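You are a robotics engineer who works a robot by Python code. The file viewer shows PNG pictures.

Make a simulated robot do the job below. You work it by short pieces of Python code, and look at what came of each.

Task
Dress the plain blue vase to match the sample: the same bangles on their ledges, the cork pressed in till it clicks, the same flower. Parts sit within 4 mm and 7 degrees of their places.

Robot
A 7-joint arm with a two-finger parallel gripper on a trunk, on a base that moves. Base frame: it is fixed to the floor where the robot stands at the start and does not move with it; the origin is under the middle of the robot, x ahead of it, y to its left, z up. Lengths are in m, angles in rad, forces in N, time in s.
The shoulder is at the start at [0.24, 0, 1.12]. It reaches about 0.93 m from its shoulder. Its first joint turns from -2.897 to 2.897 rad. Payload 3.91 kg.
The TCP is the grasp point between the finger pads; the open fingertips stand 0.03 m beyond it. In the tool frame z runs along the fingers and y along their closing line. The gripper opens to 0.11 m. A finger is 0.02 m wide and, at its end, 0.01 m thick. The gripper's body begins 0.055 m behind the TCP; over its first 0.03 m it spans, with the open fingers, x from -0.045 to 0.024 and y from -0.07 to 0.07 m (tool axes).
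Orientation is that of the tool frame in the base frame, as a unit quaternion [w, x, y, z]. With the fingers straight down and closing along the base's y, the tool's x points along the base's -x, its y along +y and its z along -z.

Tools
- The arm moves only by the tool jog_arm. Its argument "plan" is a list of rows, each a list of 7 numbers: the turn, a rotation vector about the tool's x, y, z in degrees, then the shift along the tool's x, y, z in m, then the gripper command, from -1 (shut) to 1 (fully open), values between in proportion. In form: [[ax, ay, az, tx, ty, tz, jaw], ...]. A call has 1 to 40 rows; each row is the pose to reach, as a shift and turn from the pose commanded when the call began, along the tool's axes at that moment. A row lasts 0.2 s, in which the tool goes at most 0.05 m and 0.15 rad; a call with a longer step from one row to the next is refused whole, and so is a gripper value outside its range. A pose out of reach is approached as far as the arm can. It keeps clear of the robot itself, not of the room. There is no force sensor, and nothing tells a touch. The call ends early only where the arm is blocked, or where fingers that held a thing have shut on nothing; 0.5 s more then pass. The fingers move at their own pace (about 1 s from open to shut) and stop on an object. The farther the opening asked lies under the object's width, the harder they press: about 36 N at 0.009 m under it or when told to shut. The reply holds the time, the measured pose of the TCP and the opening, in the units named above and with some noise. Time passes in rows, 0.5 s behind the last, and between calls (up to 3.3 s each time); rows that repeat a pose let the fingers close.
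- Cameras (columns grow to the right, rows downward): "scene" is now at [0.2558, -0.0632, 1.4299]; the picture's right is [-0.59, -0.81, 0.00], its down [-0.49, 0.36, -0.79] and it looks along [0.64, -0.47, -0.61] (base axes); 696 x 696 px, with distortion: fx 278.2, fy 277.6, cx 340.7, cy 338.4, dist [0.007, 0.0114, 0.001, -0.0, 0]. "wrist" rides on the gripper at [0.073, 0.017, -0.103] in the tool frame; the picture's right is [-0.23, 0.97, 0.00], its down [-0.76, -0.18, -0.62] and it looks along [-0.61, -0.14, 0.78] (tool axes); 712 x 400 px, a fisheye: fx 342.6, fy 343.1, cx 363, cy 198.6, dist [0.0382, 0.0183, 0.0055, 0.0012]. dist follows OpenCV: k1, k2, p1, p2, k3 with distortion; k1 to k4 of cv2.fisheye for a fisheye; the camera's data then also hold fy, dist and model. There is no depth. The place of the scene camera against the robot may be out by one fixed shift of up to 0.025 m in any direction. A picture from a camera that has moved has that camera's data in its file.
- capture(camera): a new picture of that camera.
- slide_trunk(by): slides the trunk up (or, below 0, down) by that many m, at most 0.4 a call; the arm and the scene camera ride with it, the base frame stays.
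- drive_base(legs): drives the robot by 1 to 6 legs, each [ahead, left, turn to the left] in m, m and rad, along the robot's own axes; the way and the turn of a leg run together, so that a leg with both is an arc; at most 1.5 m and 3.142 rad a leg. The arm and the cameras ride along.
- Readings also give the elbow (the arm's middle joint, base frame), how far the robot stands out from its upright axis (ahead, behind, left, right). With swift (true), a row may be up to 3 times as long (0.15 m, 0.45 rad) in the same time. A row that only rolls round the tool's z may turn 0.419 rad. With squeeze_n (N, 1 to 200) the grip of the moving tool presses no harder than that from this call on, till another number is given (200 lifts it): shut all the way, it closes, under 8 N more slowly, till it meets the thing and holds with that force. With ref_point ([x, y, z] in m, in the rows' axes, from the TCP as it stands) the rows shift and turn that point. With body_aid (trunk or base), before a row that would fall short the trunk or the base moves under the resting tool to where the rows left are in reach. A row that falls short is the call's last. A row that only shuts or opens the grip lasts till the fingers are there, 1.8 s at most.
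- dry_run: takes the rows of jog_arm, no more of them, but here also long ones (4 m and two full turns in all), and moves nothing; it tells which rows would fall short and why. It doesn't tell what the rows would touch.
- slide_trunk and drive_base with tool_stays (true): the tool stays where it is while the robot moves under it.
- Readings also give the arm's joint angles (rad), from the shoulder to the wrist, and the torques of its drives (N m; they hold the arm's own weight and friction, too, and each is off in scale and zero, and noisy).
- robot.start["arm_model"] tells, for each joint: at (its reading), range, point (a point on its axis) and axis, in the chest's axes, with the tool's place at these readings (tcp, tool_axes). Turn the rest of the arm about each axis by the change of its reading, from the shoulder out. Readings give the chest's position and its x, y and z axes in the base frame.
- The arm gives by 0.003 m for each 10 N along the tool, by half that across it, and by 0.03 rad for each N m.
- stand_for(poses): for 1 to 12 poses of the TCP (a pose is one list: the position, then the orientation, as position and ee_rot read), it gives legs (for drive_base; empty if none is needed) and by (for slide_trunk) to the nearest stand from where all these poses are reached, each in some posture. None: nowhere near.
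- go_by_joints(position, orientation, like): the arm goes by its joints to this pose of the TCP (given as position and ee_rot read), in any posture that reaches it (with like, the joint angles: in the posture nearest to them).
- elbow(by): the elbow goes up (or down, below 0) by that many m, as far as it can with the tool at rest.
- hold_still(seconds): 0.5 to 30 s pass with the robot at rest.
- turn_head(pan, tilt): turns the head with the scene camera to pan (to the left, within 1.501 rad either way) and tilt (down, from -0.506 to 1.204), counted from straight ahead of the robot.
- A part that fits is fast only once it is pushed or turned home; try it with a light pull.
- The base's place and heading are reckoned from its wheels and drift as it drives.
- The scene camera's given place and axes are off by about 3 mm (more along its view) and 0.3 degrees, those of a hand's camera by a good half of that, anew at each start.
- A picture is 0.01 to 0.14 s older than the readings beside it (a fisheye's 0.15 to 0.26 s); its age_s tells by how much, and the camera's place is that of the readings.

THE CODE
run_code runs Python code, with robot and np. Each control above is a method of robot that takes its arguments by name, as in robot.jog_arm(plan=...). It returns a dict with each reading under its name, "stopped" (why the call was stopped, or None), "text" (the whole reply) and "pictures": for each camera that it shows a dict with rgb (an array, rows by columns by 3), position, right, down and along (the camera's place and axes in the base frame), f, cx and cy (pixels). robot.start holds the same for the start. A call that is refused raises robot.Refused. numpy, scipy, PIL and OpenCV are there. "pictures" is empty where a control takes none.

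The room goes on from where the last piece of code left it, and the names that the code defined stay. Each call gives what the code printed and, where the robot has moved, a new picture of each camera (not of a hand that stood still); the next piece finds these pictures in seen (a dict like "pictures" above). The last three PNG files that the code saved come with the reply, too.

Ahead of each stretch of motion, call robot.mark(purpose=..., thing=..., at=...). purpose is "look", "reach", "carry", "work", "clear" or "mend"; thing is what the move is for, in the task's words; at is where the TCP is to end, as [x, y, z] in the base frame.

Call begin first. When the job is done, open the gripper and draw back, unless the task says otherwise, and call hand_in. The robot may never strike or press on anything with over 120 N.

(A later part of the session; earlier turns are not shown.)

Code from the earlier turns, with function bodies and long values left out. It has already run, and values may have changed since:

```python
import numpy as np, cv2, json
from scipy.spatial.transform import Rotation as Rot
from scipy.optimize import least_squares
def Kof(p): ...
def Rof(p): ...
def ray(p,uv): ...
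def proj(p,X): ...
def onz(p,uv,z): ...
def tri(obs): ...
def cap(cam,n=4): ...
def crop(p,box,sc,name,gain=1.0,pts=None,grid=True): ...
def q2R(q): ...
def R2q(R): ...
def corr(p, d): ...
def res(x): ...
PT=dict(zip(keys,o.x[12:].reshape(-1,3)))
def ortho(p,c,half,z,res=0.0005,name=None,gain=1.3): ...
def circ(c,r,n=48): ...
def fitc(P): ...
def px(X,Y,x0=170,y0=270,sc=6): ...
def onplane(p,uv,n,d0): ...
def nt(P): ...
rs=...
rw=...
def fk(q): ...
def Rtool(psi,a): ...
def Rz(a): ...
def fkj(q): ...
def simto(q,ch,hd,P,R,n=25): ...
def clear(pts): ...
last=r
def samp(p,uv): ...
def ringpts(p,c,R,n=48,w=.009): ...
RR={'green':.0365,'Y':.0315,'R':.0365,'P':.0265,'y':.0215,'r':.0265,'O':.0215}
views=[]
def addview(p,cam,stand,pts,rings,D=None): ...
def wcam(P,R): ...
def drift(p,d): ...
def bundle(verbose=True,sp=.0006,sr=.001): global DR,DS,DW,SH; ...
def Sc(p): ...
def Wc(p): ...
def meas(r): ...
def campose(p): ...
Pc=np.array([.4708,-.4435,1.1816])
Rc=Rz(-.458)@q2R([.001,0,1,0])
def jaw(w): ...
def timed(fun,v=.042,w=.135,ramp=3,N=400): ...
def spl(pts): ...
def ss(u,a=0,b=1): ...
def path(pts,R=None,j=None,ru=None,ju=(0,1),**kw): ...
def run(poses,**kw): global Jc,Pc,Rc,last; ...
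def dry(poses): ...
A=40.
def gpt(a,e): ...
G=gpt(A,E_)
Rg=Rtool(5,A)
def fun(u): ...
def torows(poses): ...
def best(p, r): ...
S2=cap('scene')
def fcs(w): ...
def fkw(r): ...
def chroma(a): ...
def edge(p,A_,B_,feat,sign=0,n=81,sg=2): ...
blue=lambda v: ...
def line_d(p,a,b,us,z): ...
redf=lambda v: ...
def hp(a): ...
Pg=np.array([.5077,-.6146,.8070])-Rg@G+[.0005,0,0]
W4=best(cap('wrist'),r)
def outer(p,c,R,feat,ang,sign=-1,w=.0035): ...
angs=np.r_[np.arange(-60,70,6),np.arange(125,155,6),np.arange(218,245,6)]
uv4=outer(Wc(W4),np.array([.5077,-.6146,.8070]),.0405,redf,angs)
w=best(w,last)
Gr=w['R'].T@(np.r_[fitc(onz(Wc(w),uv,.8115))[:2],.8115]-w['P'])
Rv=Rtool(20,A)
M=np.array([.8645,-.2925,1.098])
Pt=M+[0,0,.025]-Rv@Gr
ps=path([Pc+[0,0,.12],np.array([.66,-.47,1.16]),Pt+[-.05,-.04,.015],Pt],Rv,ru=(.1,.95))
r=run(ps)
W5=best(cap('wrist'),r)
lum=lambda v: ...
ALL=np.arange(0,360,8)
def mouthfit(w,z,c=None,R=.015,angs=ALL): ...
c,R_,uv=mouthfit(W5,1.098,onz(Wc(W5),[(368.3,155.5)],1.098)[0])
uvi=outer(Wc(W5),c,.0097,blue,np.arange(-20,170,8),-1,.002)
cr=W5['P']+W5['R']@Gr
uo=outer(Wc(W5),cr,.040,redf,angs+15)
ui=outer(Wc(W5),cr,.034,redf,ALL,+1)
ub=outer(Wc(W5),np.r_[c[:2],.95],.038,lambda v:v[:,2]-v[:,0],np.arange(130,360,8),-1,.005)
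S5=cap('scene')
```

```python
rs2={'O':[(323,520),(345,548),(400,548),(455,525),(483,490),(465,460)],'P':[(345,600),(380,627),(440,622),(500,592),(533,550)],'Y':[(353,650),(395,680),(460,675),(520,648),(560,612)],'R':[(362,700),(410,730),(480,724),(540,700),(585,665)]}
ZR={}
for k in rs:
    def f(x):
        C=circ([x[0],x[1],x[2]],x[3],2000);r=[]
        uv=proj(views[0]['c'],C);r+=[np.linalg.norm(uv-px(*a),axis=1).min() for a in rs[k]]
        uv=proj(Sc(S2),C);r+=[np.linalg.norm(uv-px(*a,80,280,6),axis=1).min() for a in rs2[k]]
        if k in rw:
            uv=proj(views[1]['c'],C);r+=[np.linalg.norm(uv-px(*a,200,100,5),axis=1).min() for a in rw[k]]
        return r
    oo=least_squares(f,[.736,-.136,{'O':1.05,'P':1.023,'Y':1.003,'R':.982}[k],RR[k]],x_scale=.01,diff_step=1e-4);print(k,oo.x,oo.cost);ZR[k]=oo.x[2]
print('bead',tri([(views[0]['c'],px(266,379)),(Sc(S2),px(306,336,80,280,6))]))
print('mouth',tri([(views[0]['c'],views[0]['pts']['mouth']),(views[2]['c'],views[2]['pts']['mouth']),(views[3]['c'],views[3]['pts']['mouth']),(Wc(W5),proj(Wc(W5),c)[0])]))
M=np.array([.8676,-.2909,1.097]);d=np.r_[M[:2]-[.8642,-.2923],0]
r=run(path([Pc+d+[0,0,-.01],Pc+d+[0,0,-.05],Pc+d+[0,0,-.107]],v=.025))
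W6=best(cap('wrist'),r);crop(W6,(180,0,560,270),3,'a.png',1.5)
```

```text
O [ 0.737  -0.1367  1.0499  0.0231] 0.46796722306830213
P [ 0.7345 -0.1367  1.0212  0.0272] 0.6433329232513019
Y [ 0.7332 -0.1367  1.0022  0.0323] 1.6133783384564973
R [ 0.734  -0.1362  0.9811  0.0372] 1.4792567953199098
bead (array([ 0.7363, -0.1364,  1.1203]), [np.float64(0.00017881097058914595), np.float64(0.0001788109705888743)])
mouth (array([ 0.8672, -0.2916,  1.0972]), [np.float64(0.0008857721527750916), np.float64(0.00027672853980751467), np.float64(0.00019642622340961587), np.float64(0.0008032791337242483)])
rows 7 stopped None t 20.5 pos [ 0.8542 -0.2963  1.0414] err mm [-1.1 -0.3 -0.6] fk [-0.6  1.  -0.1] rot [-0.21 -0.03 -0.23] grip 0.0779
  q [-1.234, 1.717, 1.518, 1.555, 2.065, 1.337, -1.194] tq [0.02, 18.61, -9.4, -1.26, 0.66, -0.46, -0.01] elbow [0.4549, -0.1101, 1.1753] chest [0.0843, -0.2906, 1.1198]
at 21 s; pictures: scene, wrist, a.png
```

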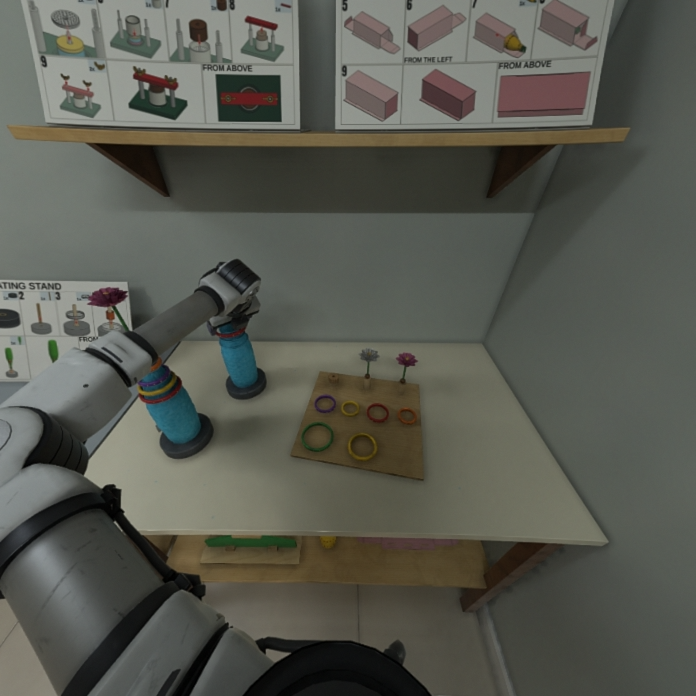

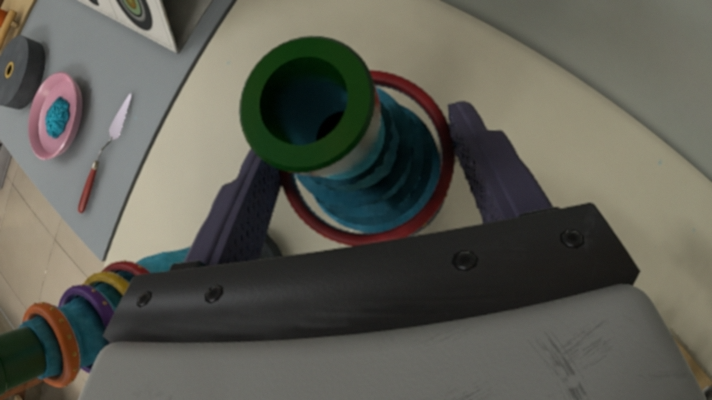

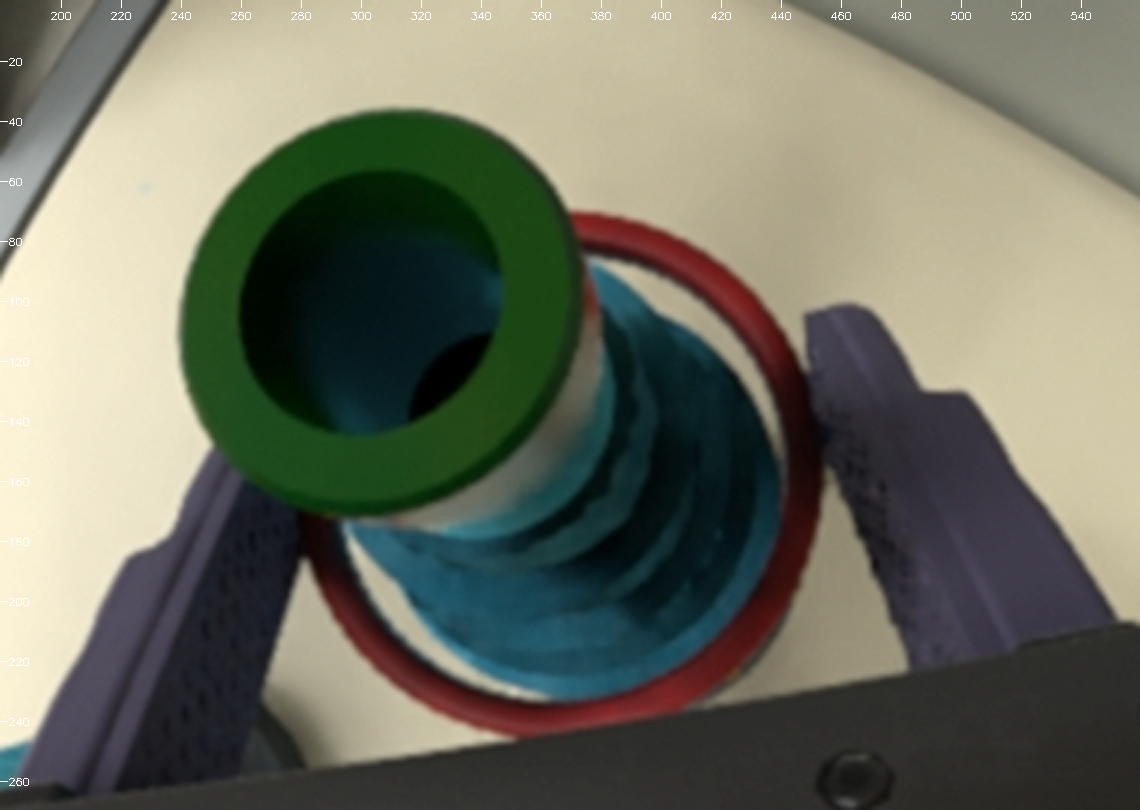

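```python
grn=lambda v:v[:,1]-v[:,2]
for z in(1.094,1.097,1.10):
    c6=onz(Wc(W6),[(303,100)],z)[0];ui6=outer(Wc(W6),c6,.0098,grn,ALL,+1,.002);print(z,np.array(fitc(onz(Wc(W6),ui6,z)))*1e3,np.array(fitc(onz(Wc(W5),uvi,z)))*1e3)
    uo6=outer(Wc(W6),c6,.0148,blue,np.arange(-10,150,6),+1,.002);print('  ',np.array(fitc(onz(Wc(W6),uo6,z)))*1e3,np.array(fitc(onz(Wc(W5),uv,z)))*1e3)
cr=W6['P']+W6['R']@Gr;print(cr,W6['P']-Pc)
S6=cap('scene');crop(S6,(190,280,280,370),9,'b.png',1.6)
crop(W6,(220,20,470,260),4,'a.png',1.5,pts=np.vstack([ui6,uo6]))
```

```text
1.094 [ 868.4785 -288.0458   10.2517] [ 868.048  -290.2922   10.1595]
   [ 868.114  -288.5493   15.9491] [ 867.9714 -290.3746   15.1886]
1.097 [ 867.6834 -289.2214    9.815 ] [ 867.6949 -290.7473    9.9872]
   [ 867.3246 -289.7147   15.2814] [ 867.6196 -290.8283   14.931 ]
1.1 [ 866.8883 -290.3974    9.3787] [ 867.3419 -291.2024    9.815 ]
   [ 866.5445 -290.8685   14.6013] [ 867.2679 -291.282    14.6735]
[ 0.867  -0.2906  1.0155] [-0.0009  0.0006 -0.0005]
at 21 s; pictures: b.png, a.png
```

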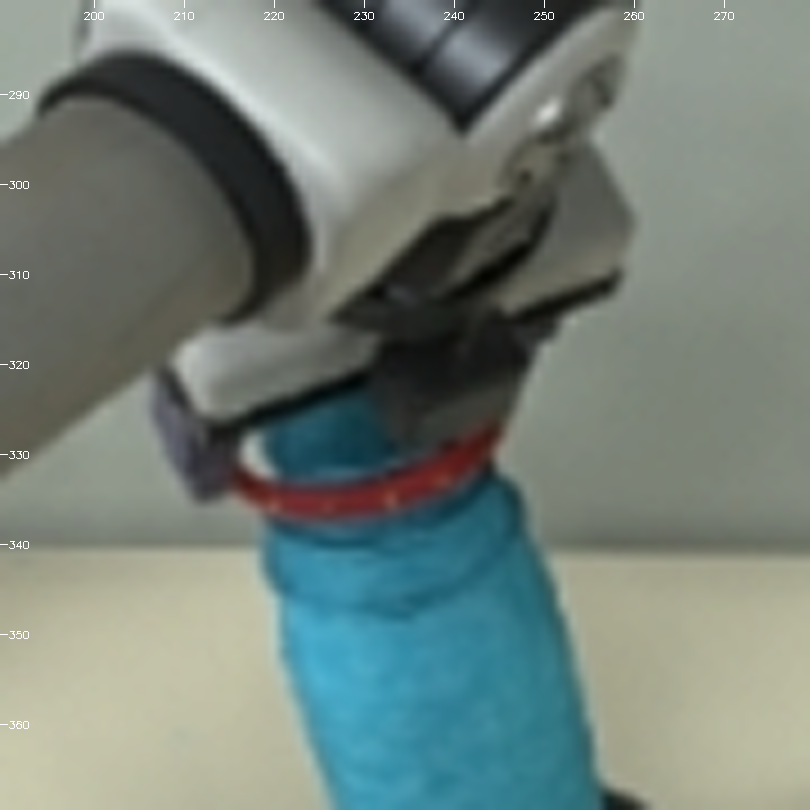

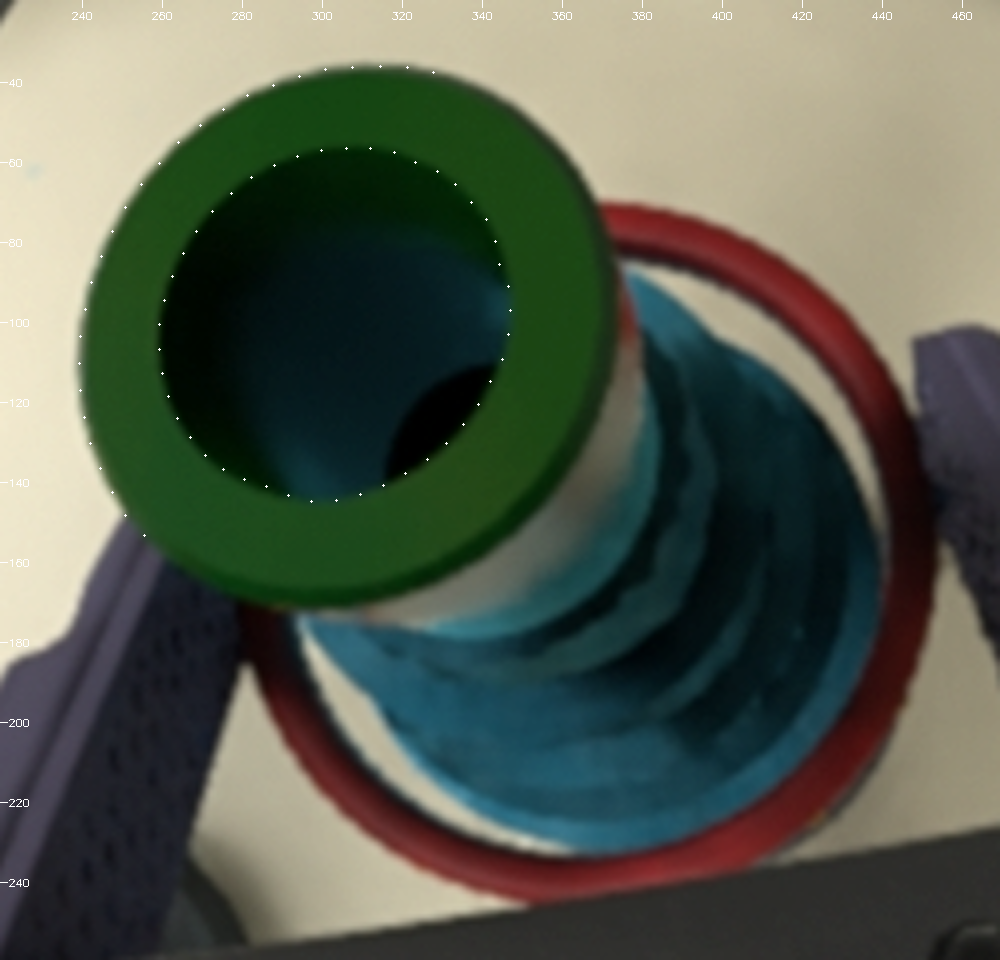

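```python
d=np.array([.0005,.0008,0])
r=run(path([Pc+d+[0,0,-.005],Pc+d+[0,0,-.0338]],v=.012))
W7=best(cap('wrist'),r);crop(W7,(140,0,560,270),3,'a.png',1.5)
S7=cap('scene');crop(S7,(190,290,280,380),9,'b.png',1.6)
print(W7['P']+W7['R']@Gr)
```

```text
rows 6 stopped None t 22.0 pos [ 0.856  -0.2958  1.0069] err mm [ 0.2 -0.6 -1.3] fk [-0.6  0.7 -0.4] rot [-0.16  0.09 -0.08] grip 0.0779
  q [-1.237, 1.674, 1.56, 1.569, 2.114, 1.304, -1.223] tq [0.36, 18.2, -8.94, -0.52, 0.77, -0.4, -0.1] elbow [0.4527, -0.1103, 1.1558] chest [0.0843, -0.2906, 1.1198]
[ 0.8681 -0.29    0.9817]
at 22 s; pictures: scene, wrist, a.png, b.png
```

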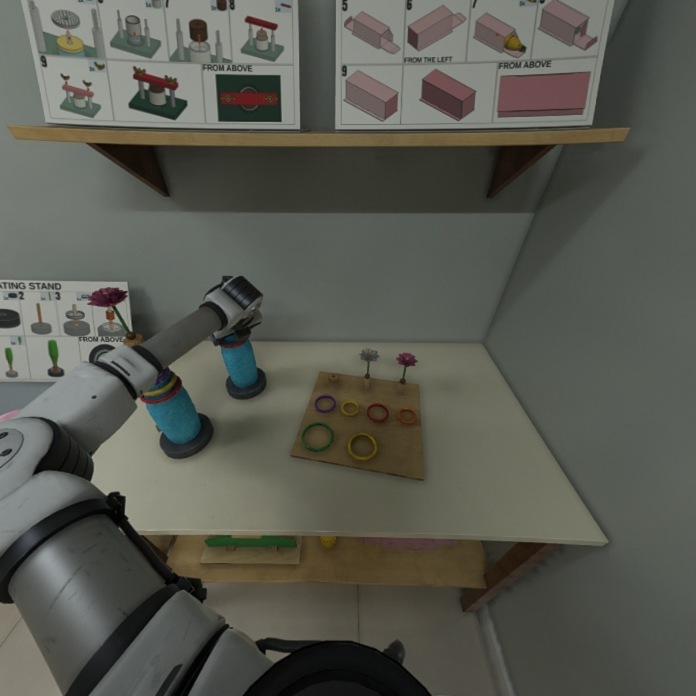

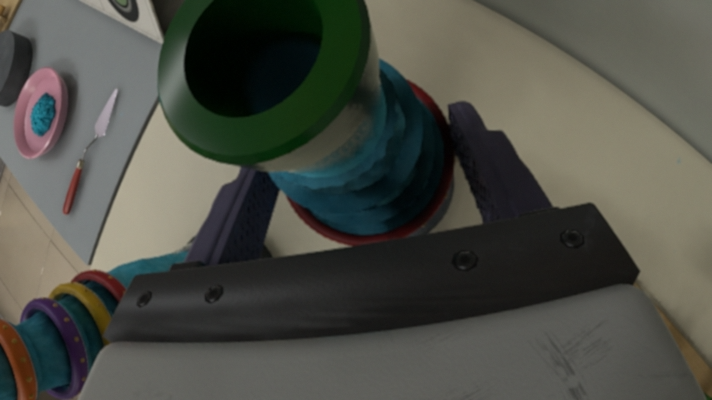

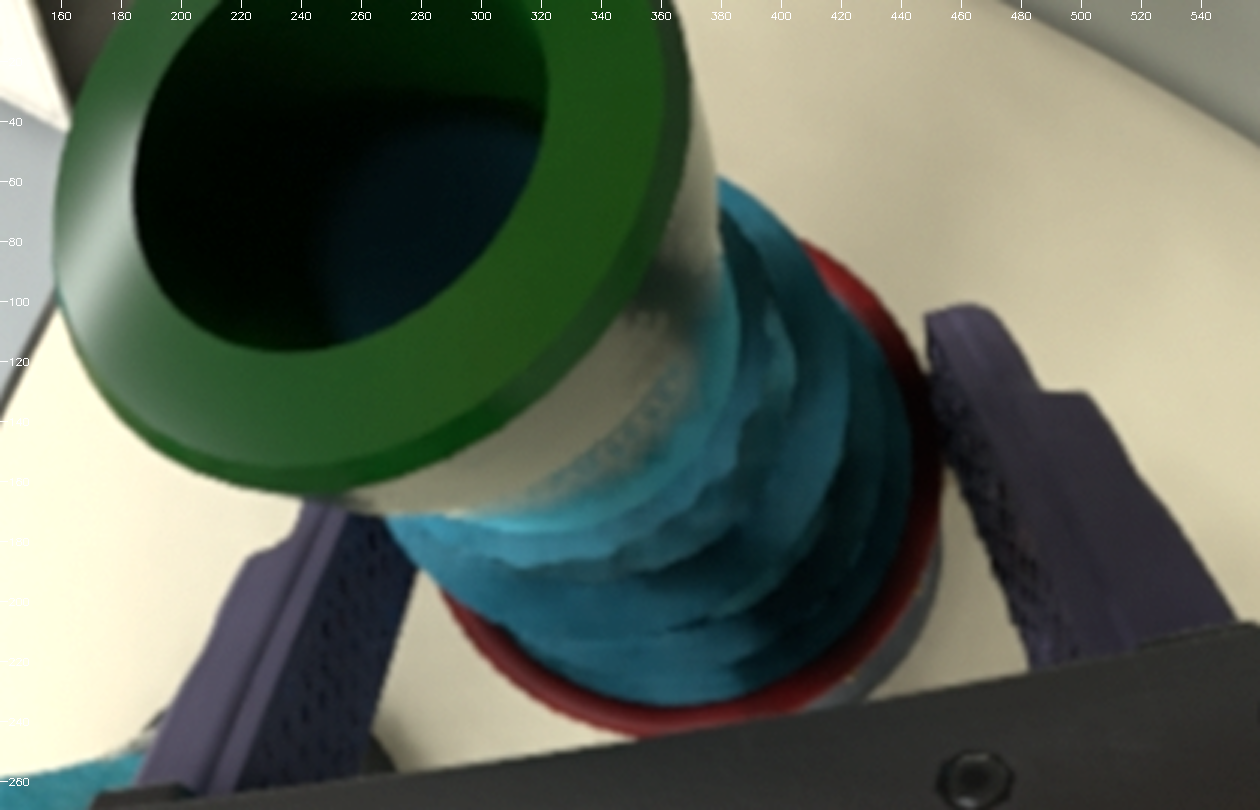

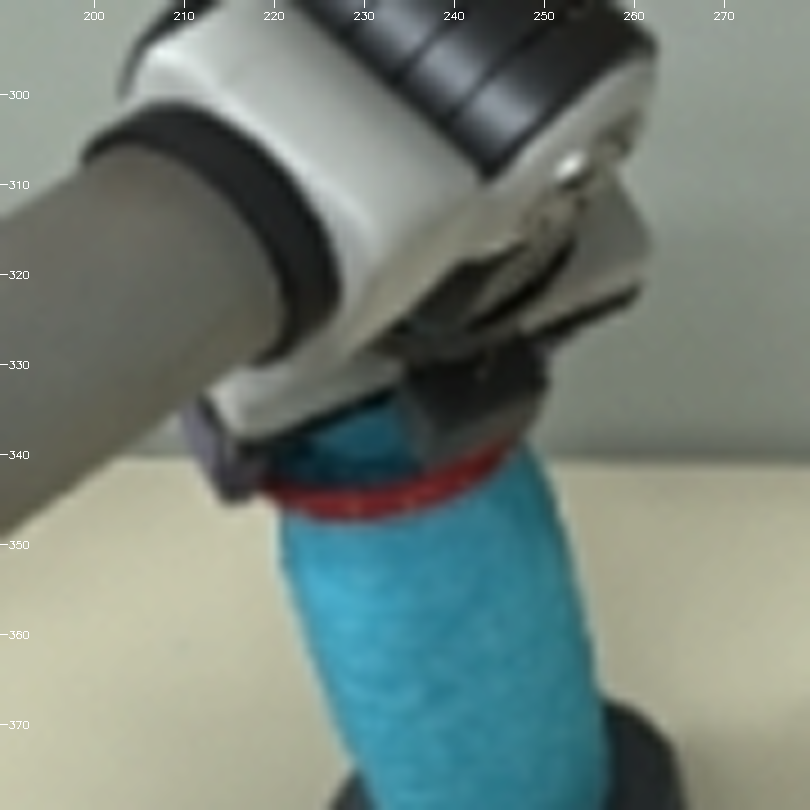

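```python
def hv(psi): return np.array([np.cos(np.radians(psi)),np.sin(np.radians(psi)),0])
UP=np.array([0,0,1.]);L=lambda v:[float(x) for x in v]
G=np.array([-.0067,0,.0283]);ZG=.8379;ZRING=.8117
def gpose(c,R):
    P=np.array(c)-R@G;P[2]=ZG;return P
robot.mark(purpose='clear',thing='red bangle',at=L(Pc))
r=run([(Pc,Rc,jaw(.098))])
Pg=gpose(PT['Y']+[.0007,.0009,0],Rg)
robot.mark(purpose='reach',thing='yellow bangle',at=L(Pg))
ps=path([Pc-.12*hv(20)+.02*UP,Pg+[.03,.04,.13],Pg+.07*UP,Pg+.022*UP],Rg,jaw(.083),ru=(.2,.85),ju=(.4,.8))
r=run(ps)
W8=best(cap('wrist'),r)
def chromf(v):
    v=v+2;n=v/np.linalg.norm(v,axis=1)[:,None];return np.linalg.norm(n-n[-8:].mean(0),axis=1)
def ringfit(w,c,R,feat,angs=ALL,z=None):
    p=Wc(w);c=np.array(c,float);z=c[2] if z is None else z;c[2]=z
    for ww in(.004,.003):
        uv=outer(p,c,R,feat,angs,-1,ww);Q=onz(p,uv,z)
        x=least_squares(lambda x:np.linalg.norm(Q[:,:2]-x[:2],axis=1)-x[2],[c[0],c[1],R],loss='cauchy',f_scale=.0002,x_scale=.001).x;c[:2]=x[:2];R=x[2]
    return c,R,uv
yel=lambda v:v[:,0]+v[:,1]-3.6*v[:,2]
c,R_,uv=ringfit(W8,PT['Y'],.0348,yel,z=ZRING);print(c,R_,W8['P']-Pc)
crop(W8,(180,20,560,270),3,'a.png',1.7,pts=uv)
S8=cap('scene');crop(S8,(190,285,280,405),8,'b.png',1.6)
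```

```text
rows 1 stopped None t 22.7 pos [ 0.856  -0.2959  1.0069] err mm [ 0.2 -0.7 -1.3] fk [-0.4  0.9  0.6] rot [-0.16  0.09 -0.08] grip 0.098
  q [-1.237, 1.676, 1.56, 1.569, 2.114, 1.304, -1.225] tq [0.4, 18.41, -9.25, -0.89, 0.7, -0.35, -0.03] elbow [0.4527, -0.1103, 1.1558] chest [0.0843, -0.2906, 1.1198]
rows 14 stopped None t 25.9 pos [ 0.5373 -0.5343  0.8598] err mm [ 0.6 -0.2 -0.1] fk [ 0.3  0.5 -0.6] rot [-0.16 -0.18 -0.18] grip 0.0826
  q [-0.881, 1.602, 1.929, 2.389, 2.417, 1.672, -2.133] tq [0.01, 12.72, -7.15, 1.27, 0.61, 0.21, -0.02] elbow [0.518, -0.2163, 1.1175] chest [0.0843, -0.2906, 1.1199]
[ 0.55   -0.5335  0.8117] 0.03441383796346533 [ 0.0003  0.0004 -0.0006]
at 26 s; pictures: scene, wrist, a.png, b.png
```

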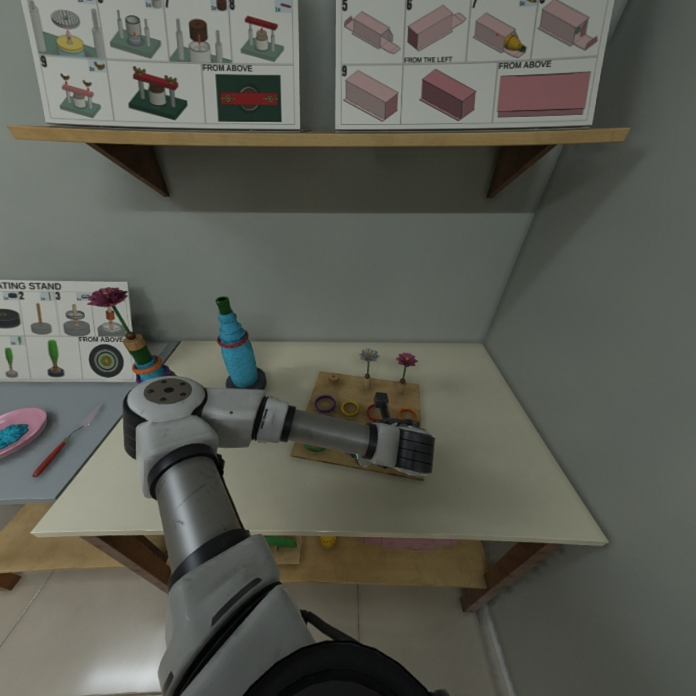

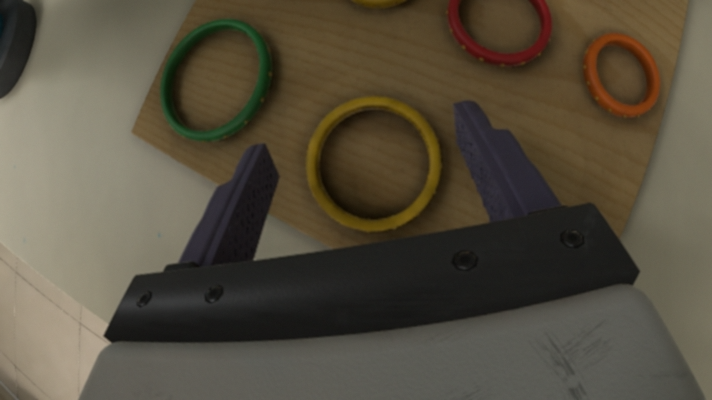

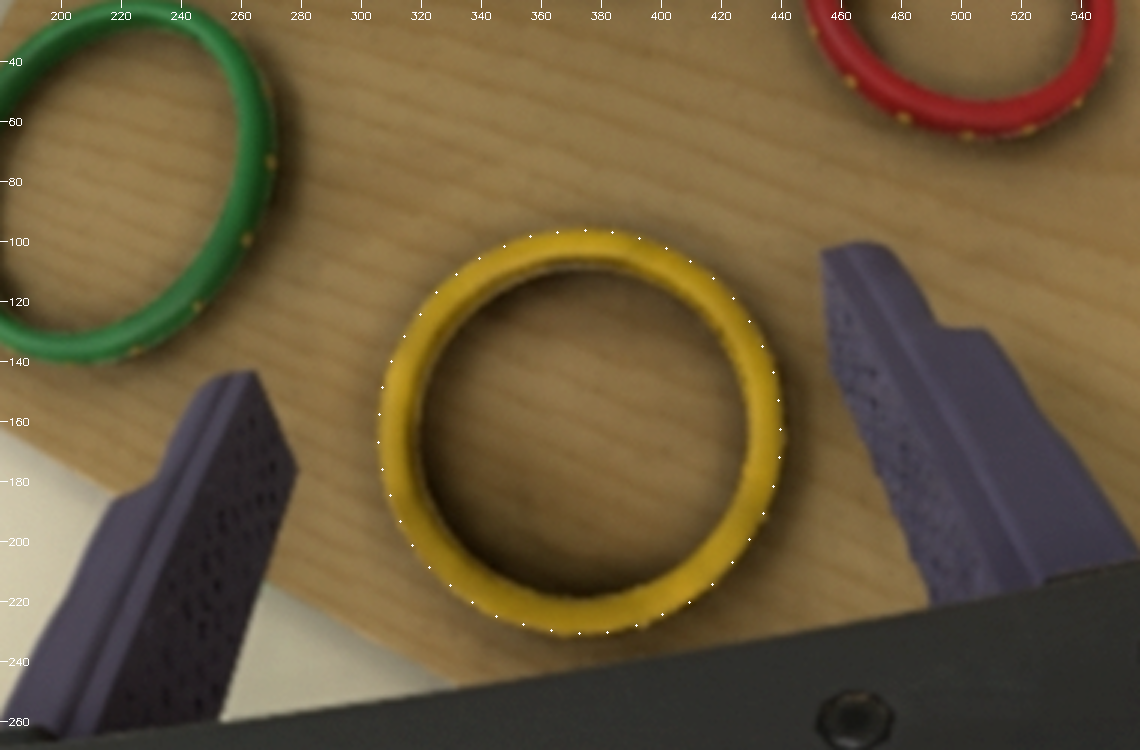

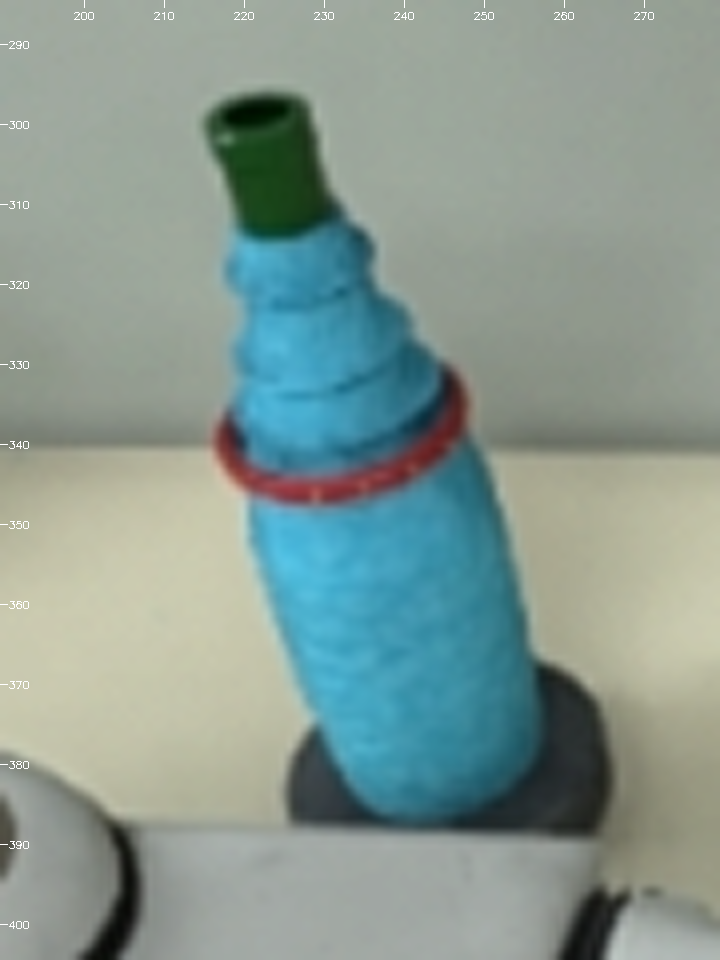

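```python
Pg=gpose(c,Rg);Pg[:2]-=.5*(W8['P']-Pc)[:2];Pg[2]+=.0002
r=run(path([Pg],v=.02)+[(Pg,Rg,jaw(.056))])
W9=best(cap('wrist'),r);c9,R9,uv=ringfit(W9,c,.0345,yel,angs,z=ZRING);Gy=W9['R'].T@(c9-W9['P']);print(c9,R9,Gy)
assert .064<r['grip_width']<.072
M=np.array([.8677,-.2905,1.097])
Pt=M+[0,0,.02]-Rv@Gy
robot.mark(purpose='carry',thing='yellow bangle',at=L(np.r_[M[:2],1.0025]-Rv@Gy))
r=run(path([Pc+[0,0,.12],np.array([.68,-.43,1.16]),Pt+[-.03,-.02,.025],Pt],Rv,ru=(.1,.95)))
W10=best(cap('wrist'),r)
cm,Rm,uv=mouthfit(W10,1.097);cr=W10['P']+W10['R']@Gy;c10,R10,uv2=ringfit(W10,cr,R9,yel,angs+15);print(cm,Rm,cr,c10,R10)
crop(W10,(220,40,520,260),4,'a.png',1.5,pts=np.vstack([uv,uv2]))
```

```text
rows 4 stopped None t 28.2 pos [ 0.535  -0.5363  0.8381] err mm [-1.8 -1.5  0. ] fk [-1.3  0.6 -0. ] rot [-0.16 -0.18 -0.18] grip 0.0678
  q [-0.867, 1.571, 1.983, 2.368, 2.47, 1.662, -2.15] tq [0.27, 12.9, -6.86, 1.52, 0.68, 0.3, -0.05] elbow [0.5175, -0.2198, 1.1072] chest [0.0843, -0.2906, 1.1199]
[ 0.5516 -0.533   0.8117] 0.035035771865507825 [-0.0047 -0.0002  0.0308]
rows 17 stopped None t 32.1 pos [ 0.8543 -0.2967  1.1434] err mm [ 1.8 -0.5 -0.2] fk [ 1.4  0.1 -0.2] rot [ 0.06  0.12 -0.36] grip 0.0679
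  q [-1.201, 1.827, 1.384, 1.452, 1.948, 1.449, -1.072] tq [-0.26, 18.08, -8.43, -1.51, 0.82, -0.44, -0.07] elbow [0.4512, -0.1271, 1.2213] chest [0.0842, -0.2905, 1.1195]
[ 0.8676 -0.2918  1.097 ] 0.015155116353586542 [ 0.8694 -0.2906  1.1166] [ 0.8693 -0.2904  1.1166] 0.03517082053252973
at 32 s; pictures: scene, wrist, a.png
```

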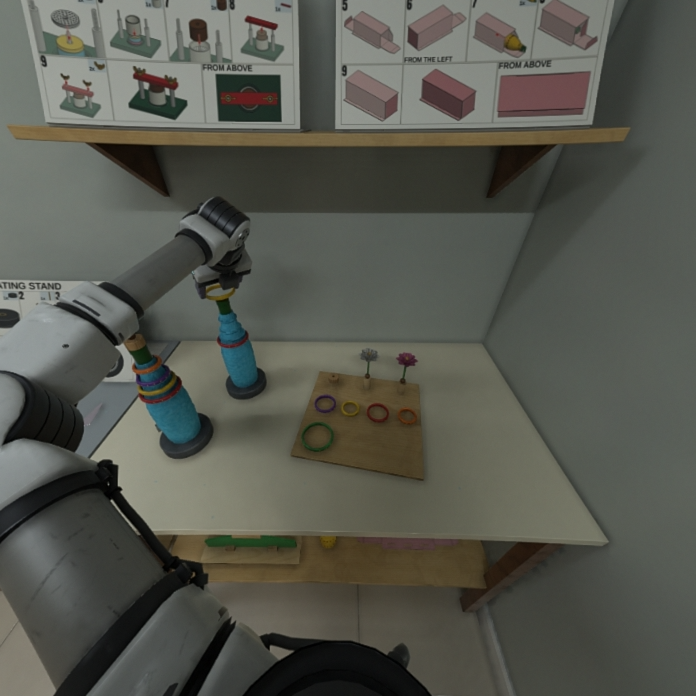

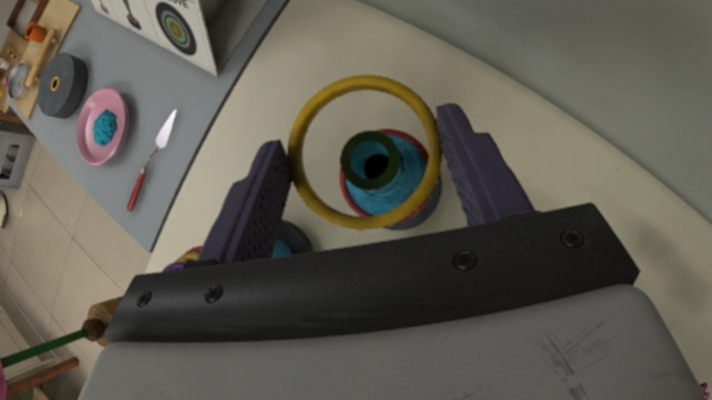

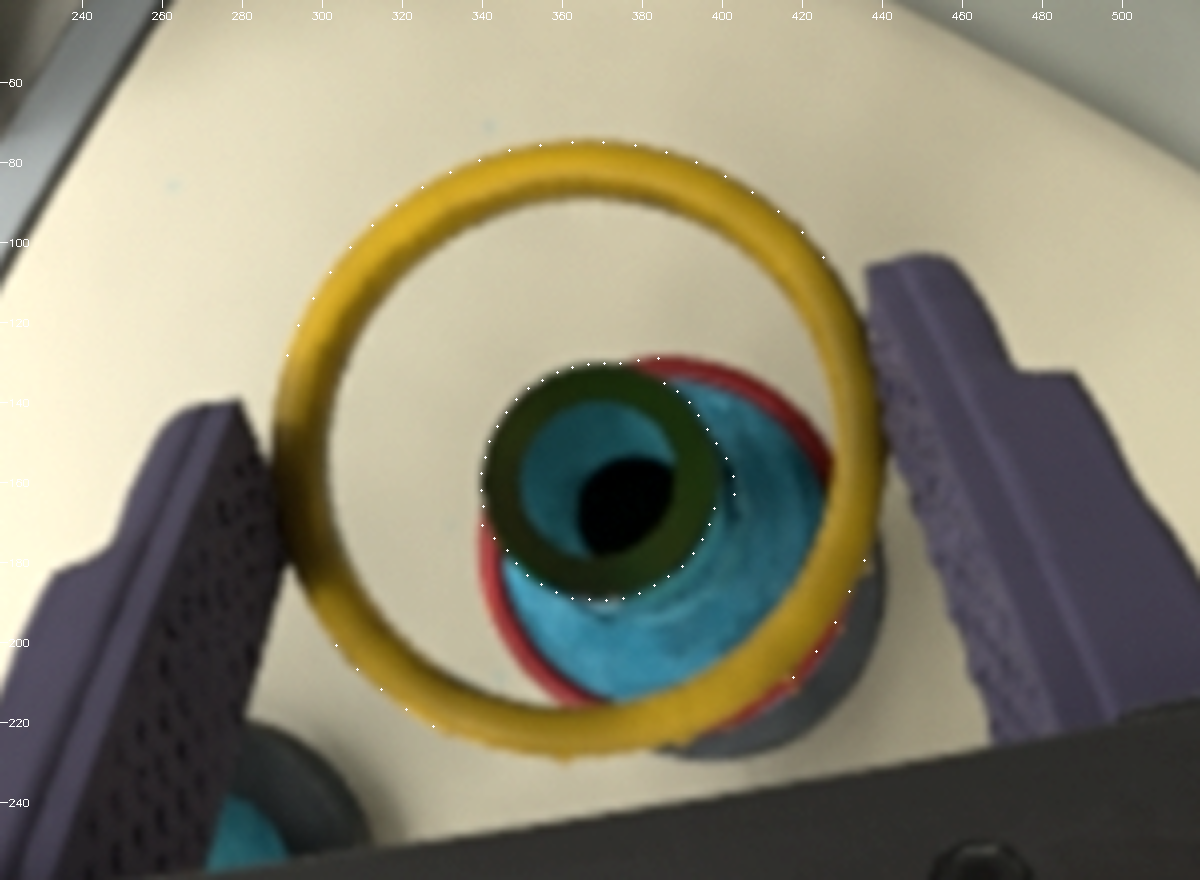

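```python
def rfit(Q,c,R): return least_squares(lambda x:np.linalg.norm(Q[:,:2]-x[:2],axis=1)-x[2],[c[0],c[1],R],loss='cauchy',f_scale=.00015,x_scale=.001).x
def mouthfit(w,z=1.097,c=None,R=.015,angs=np.arange(-20,170,6)):
    p=Wc(w);c=np.r_[(M if c is None else c)[:2],z]
    for ww in(.004,.002):
        uv=outer(p,c,R,lambda v:v[:,0]+v[:,2],angs,+1,ww);x,y,R=rfit(onz(p,uv,z),c,R);c=np.array([x,y,z])
    return c,R,uv
def mouthin(w,z=1.097,R=.0099):
    p=Wc(w);c=mouthfit(w,z)[0]
    for ww in(.002,.0012):
        uv=outer(p,c,R,grn,ALL,+1,ww);x,y,R=rfit(onz(p,uv,z),c,R);c=np.array([x,y,z])
    return c,R,uv
print(mouthfit(W10)[:2],mouthin(W10)[:2],mouthin(W5)[:2],mouthin(W6)[:2])
d=np.array([-.0009,-.0003,0])
r=run(path([Pc+d+[0,0,-.01],Pc+d+[0,0,-.085]],v=.025))
W11=best(cap('wrist'),r);cm,Rm,uv=mouthin(W11);cr=W11['P']+W11['R']@Gy;print(cm,Rm,cr,cm-cr)
crop(W11,(220,20,520,260),4,'a.png',1.5,pts=uv)
```

```text
(array([ 0.8675, -0.2915,  1.097 ]), np.float64(0.014935978455666772)) (array([ 0.8677, -0.2912,  1.097 ]), np.float64(0.009786928958228662)) (array([ 0.868 , -0.2905,  1.097 ]), np.float64(0.009726496033606568)) (array([ 0.8677, -0.2892,  1.097 ]), np.float64(0.009818906047862203))
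rows 6 stopped None t 33.6 pos [ 0.8523 -0.2964  1.0594] err mm [0.7 0.1 0.8] fk [0.6 0.7 0.5] rot [ 0.06  0.12 -0.36] grip 0.0679
  q [-1.232, 1.723, 1.48, 1.552, 2.056, 1.374, -1.171] tq [0.4, 18.11, -9.13, -1.28, 0.66, -0.41, 0.0] elbow [0.4545, -0.114, 1.1797] chest [0.0843, -0.2906, 1.1195]
[ 0.8666 -0.2915  1.097 ] 0.009392263207673586 [ 0.8674 -0.2904  1.0321] [-0.0008 -0.0011  0.0649]
at 34 s; pictures: scene, wrist, a.png
```

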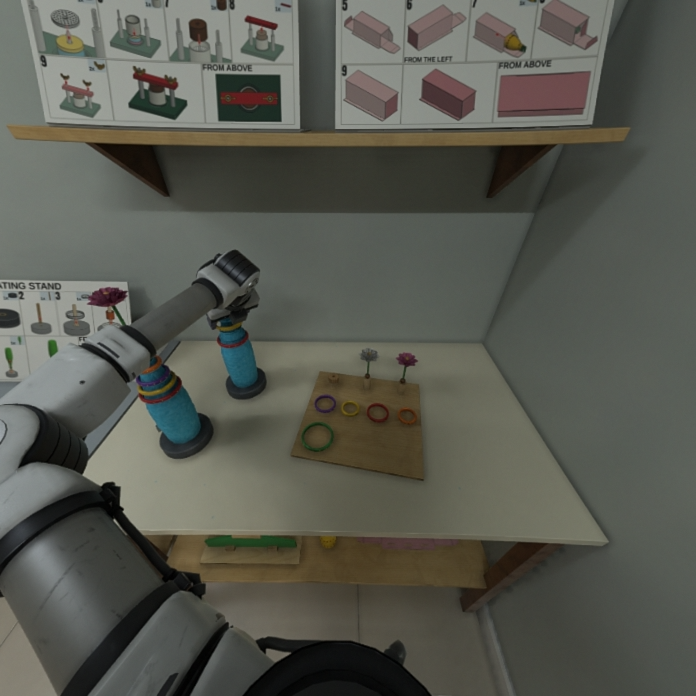

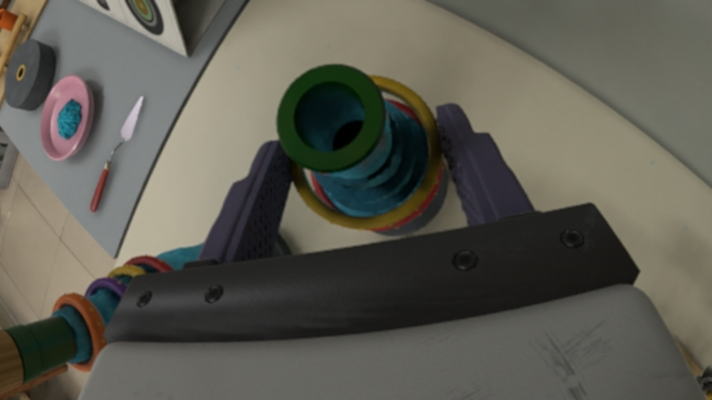

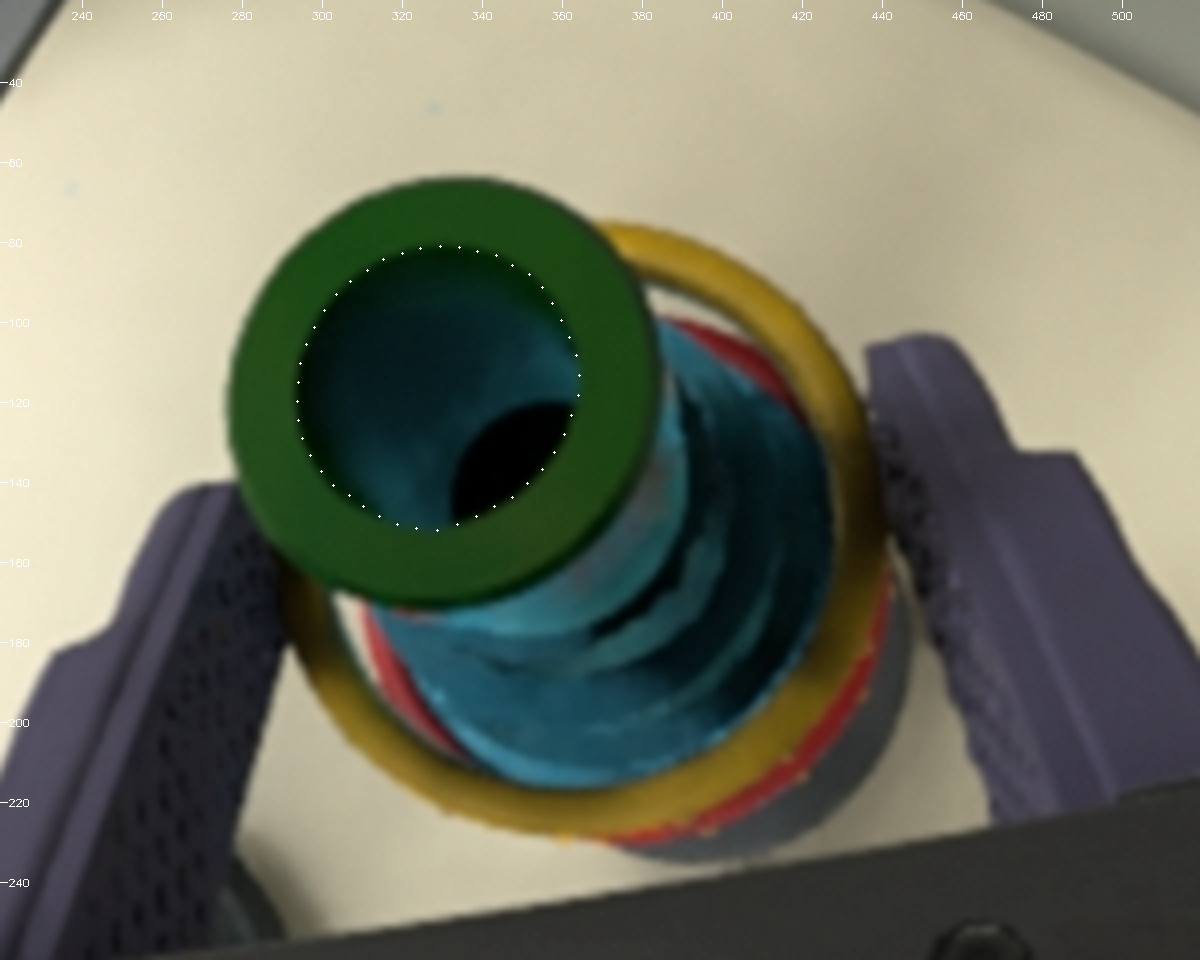

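```python
w=cap('wrist');print(campose(w)[0]-Pc,w['age_s']);W11b=best(w,last);cm,Rm,uv=mouthin(W11b);print(cm,Rm,cm-cr,mouthfit(W11b)[:2])
```

```text
[ 0.0006  0.0004 -0.0013] 0.212
[ 0.8666 -0.2915  1.097 ] 0.009405943923127439 [-0.0008 -0.0011  0.0649] (array([ 0.8663, -0.2918,  1.097 ]), np.float64(0.014699802642574915))
at 34 s; pictures: none, as the robot has not moved
```

```python
r=robot.hold_still(seconds=.5);last=r;print(r['clock'],meas(r)[0]-Pc,fkw(r)[0]-Pc)
w=cap('wrist');print(campose(w)[0]-Pc,w['age_s']);W11b=best(w,last);cm,Rm,uv=mouthin(W11b);cr=W11b['P']+W11b['R']@Gy;print(cm,Rm,cm-cr,mouthfit(W11b)[:2])
```

```text
34.1 [0.0007 0.0001 0.0009] [0.0006 0.0007 0.0005]
[ 0.0006  0.0004 -0.0012] 0.189
[ 0.8671 -0.2905  1.097 ] 0.009632656338937654 [-0.0003 -0.0001  0.0649] (array([ 0.8669, -0.2908,  1.097 ]), np.float64(0.014980757948065963))
at 34 s; pictures: scene, wrist
```

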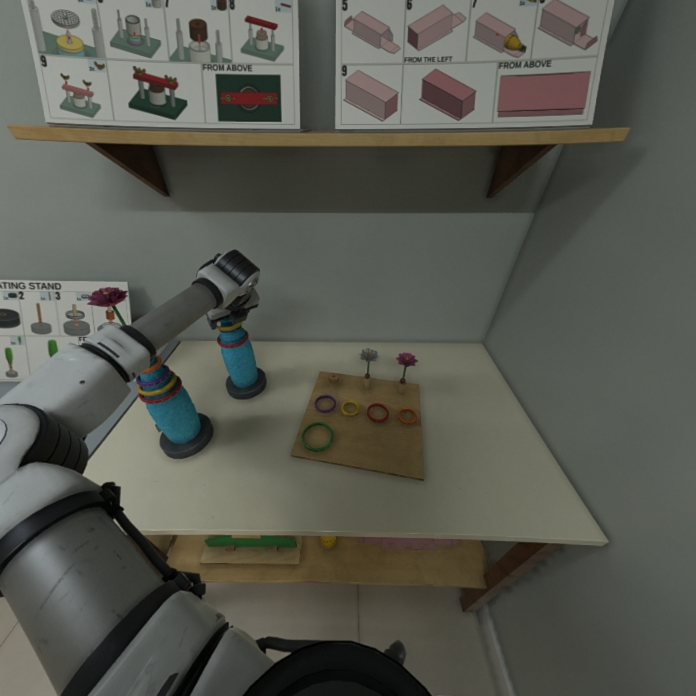

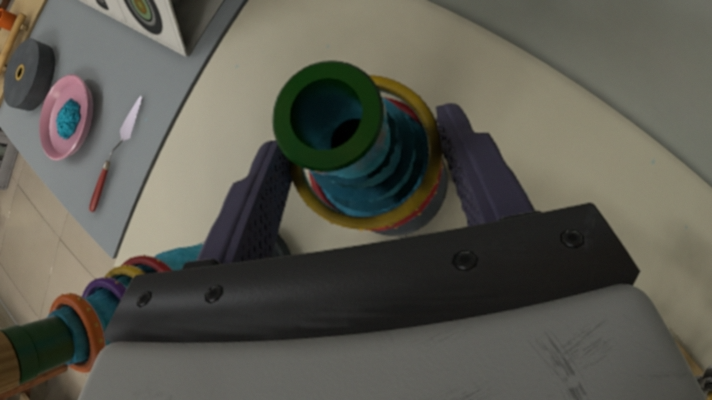

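```python
def timed(fun,v=.042,w=.135,ramp=2,N=400,soft=True):
    U=np.linspace(0,1,N+1);Q=[fun(u) for u in U]
    c=[max(np.linalg.norm(b[0]-a[0])/v,np.linalg.norm(Rot.from_matrix(a[1].T@b[1]).as_rotvec())/w,1e-9) for a,b in zip(Q,Q[1:])]
    C=np.r_[0,np.cumsum(c)];n=1;tail=([.01,.14,.42,.75] if soft else [.3,.65])+[1]*80
    while True:
        sp=np.minimum(np.arange(1,n+1)/(ramp+.5),tail[:n][::-1])
        if sp.sum()>=C[-1]:break
        n+=1
    return [fun(np.interp(x,C,U)) for x in np.cumsum(sp)/sp.sum()*C[-1]]
r=run(path([Pc+[0,0,-.0295]],v=.014,soft=False))
W12=best(cap('wrist'),r);crop(W12,(180,0,520,260),3,'c.png',1.5)
assert abs(fkw(r)[0][2]-Pc[2])<.002
robot.mark(purpose='clear',thing='yellow bangle',at=L(Pc))
r=run([(Pc,Rc,jaw(.088))])
G=np.array([-.0071,0,.0279])
Pg=gpose(PT['P']+[.0012,.0009,0],Rg)
robot.mark(purpose='reach',thing='purple bangle',at=L(Pg))
r=run(path([Pc-.12*hv(20)+.02*UP,Pg+[0,.01,.12],Pg+.02*UP],Rg,jaw(.073),ru=(.2,.85),ju=(.4,.8)))
W13=best(cap('wrist'),r)
pur=lambda v:v[:,2]-.8*v[:,1]
c,R_,uv=ringfit(W13,PT['P'],.030,pur,z=ZRING);print(c,R_,W13['P']-Pc)
crop(W13,(180,0,620,270),3,'a.png',1.7,pts=uv)
S8=cap('scene');crop(S8,(190,285,280,405),8,'b.png',1.6)
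```

```text
rows 4 stopped None t 35.3 pos [ 0.851  -0.2966  1.0286] err mm [-0.6 -0.1 -0.5] fk [-1.   1.1 -0.1] rot [ 0.06  0.12 -0.36] grip 0.0679
  q [-1.241, 1.686, 1.517, 1.578, 2.098, 1.347, -1.203] tq [-0.1, 18.21, -9.16, -0.63, 0.79, -0.39, -0.07] elbow [0.4532, -0.1098, 1.1619] chest [0.0843, -0.2906, 1.1195]
rows 1 stopped None t 36.1 pos [ 0.851  -0.2966  1.0287] err mm [-0.6 -0.1 -0.4] fk [-0.9  0.3 -0.1] rot [0.13 0.1  0.16] grip 0.0877
  q [-1.237, 1.686, 1.517, 1.576, 2.1, 1.353, -1.211] tq [0.23, 18.44, -9.16, -0.78, 0.74, -0.38, -0.04] elbow [0.4548, -0.1089, 1.1638] chest [0.0843, -0.2906, 1.1195]
rows 13 stopped None t 39.1 pos [ 0.693  -0.4897  0.8577] err mm [-0.4 -0.1 -0.2] fk [-1.1  0.1 -0.8] rot [ 0.11 -0.17  0.41] grip 0.0748
  q [-1.075, 1.487, 1.808, 2.046, 2.464, 1.426, -1.663] tq [0.52, 14.59, -8.85, 0.97, 0.71, 0.04, -0.07] elbow [0.4851, -0.1561, 1.0818] chest [0.0843, -0.2906, 1.1195]
[ 0.7057 -0.4886  0.8117] 0.030177555919897275 [-0.0007  0.0002 -0.0005]
at 39 s; pictures: scene, wrist, c.png, a.png, b.png
```

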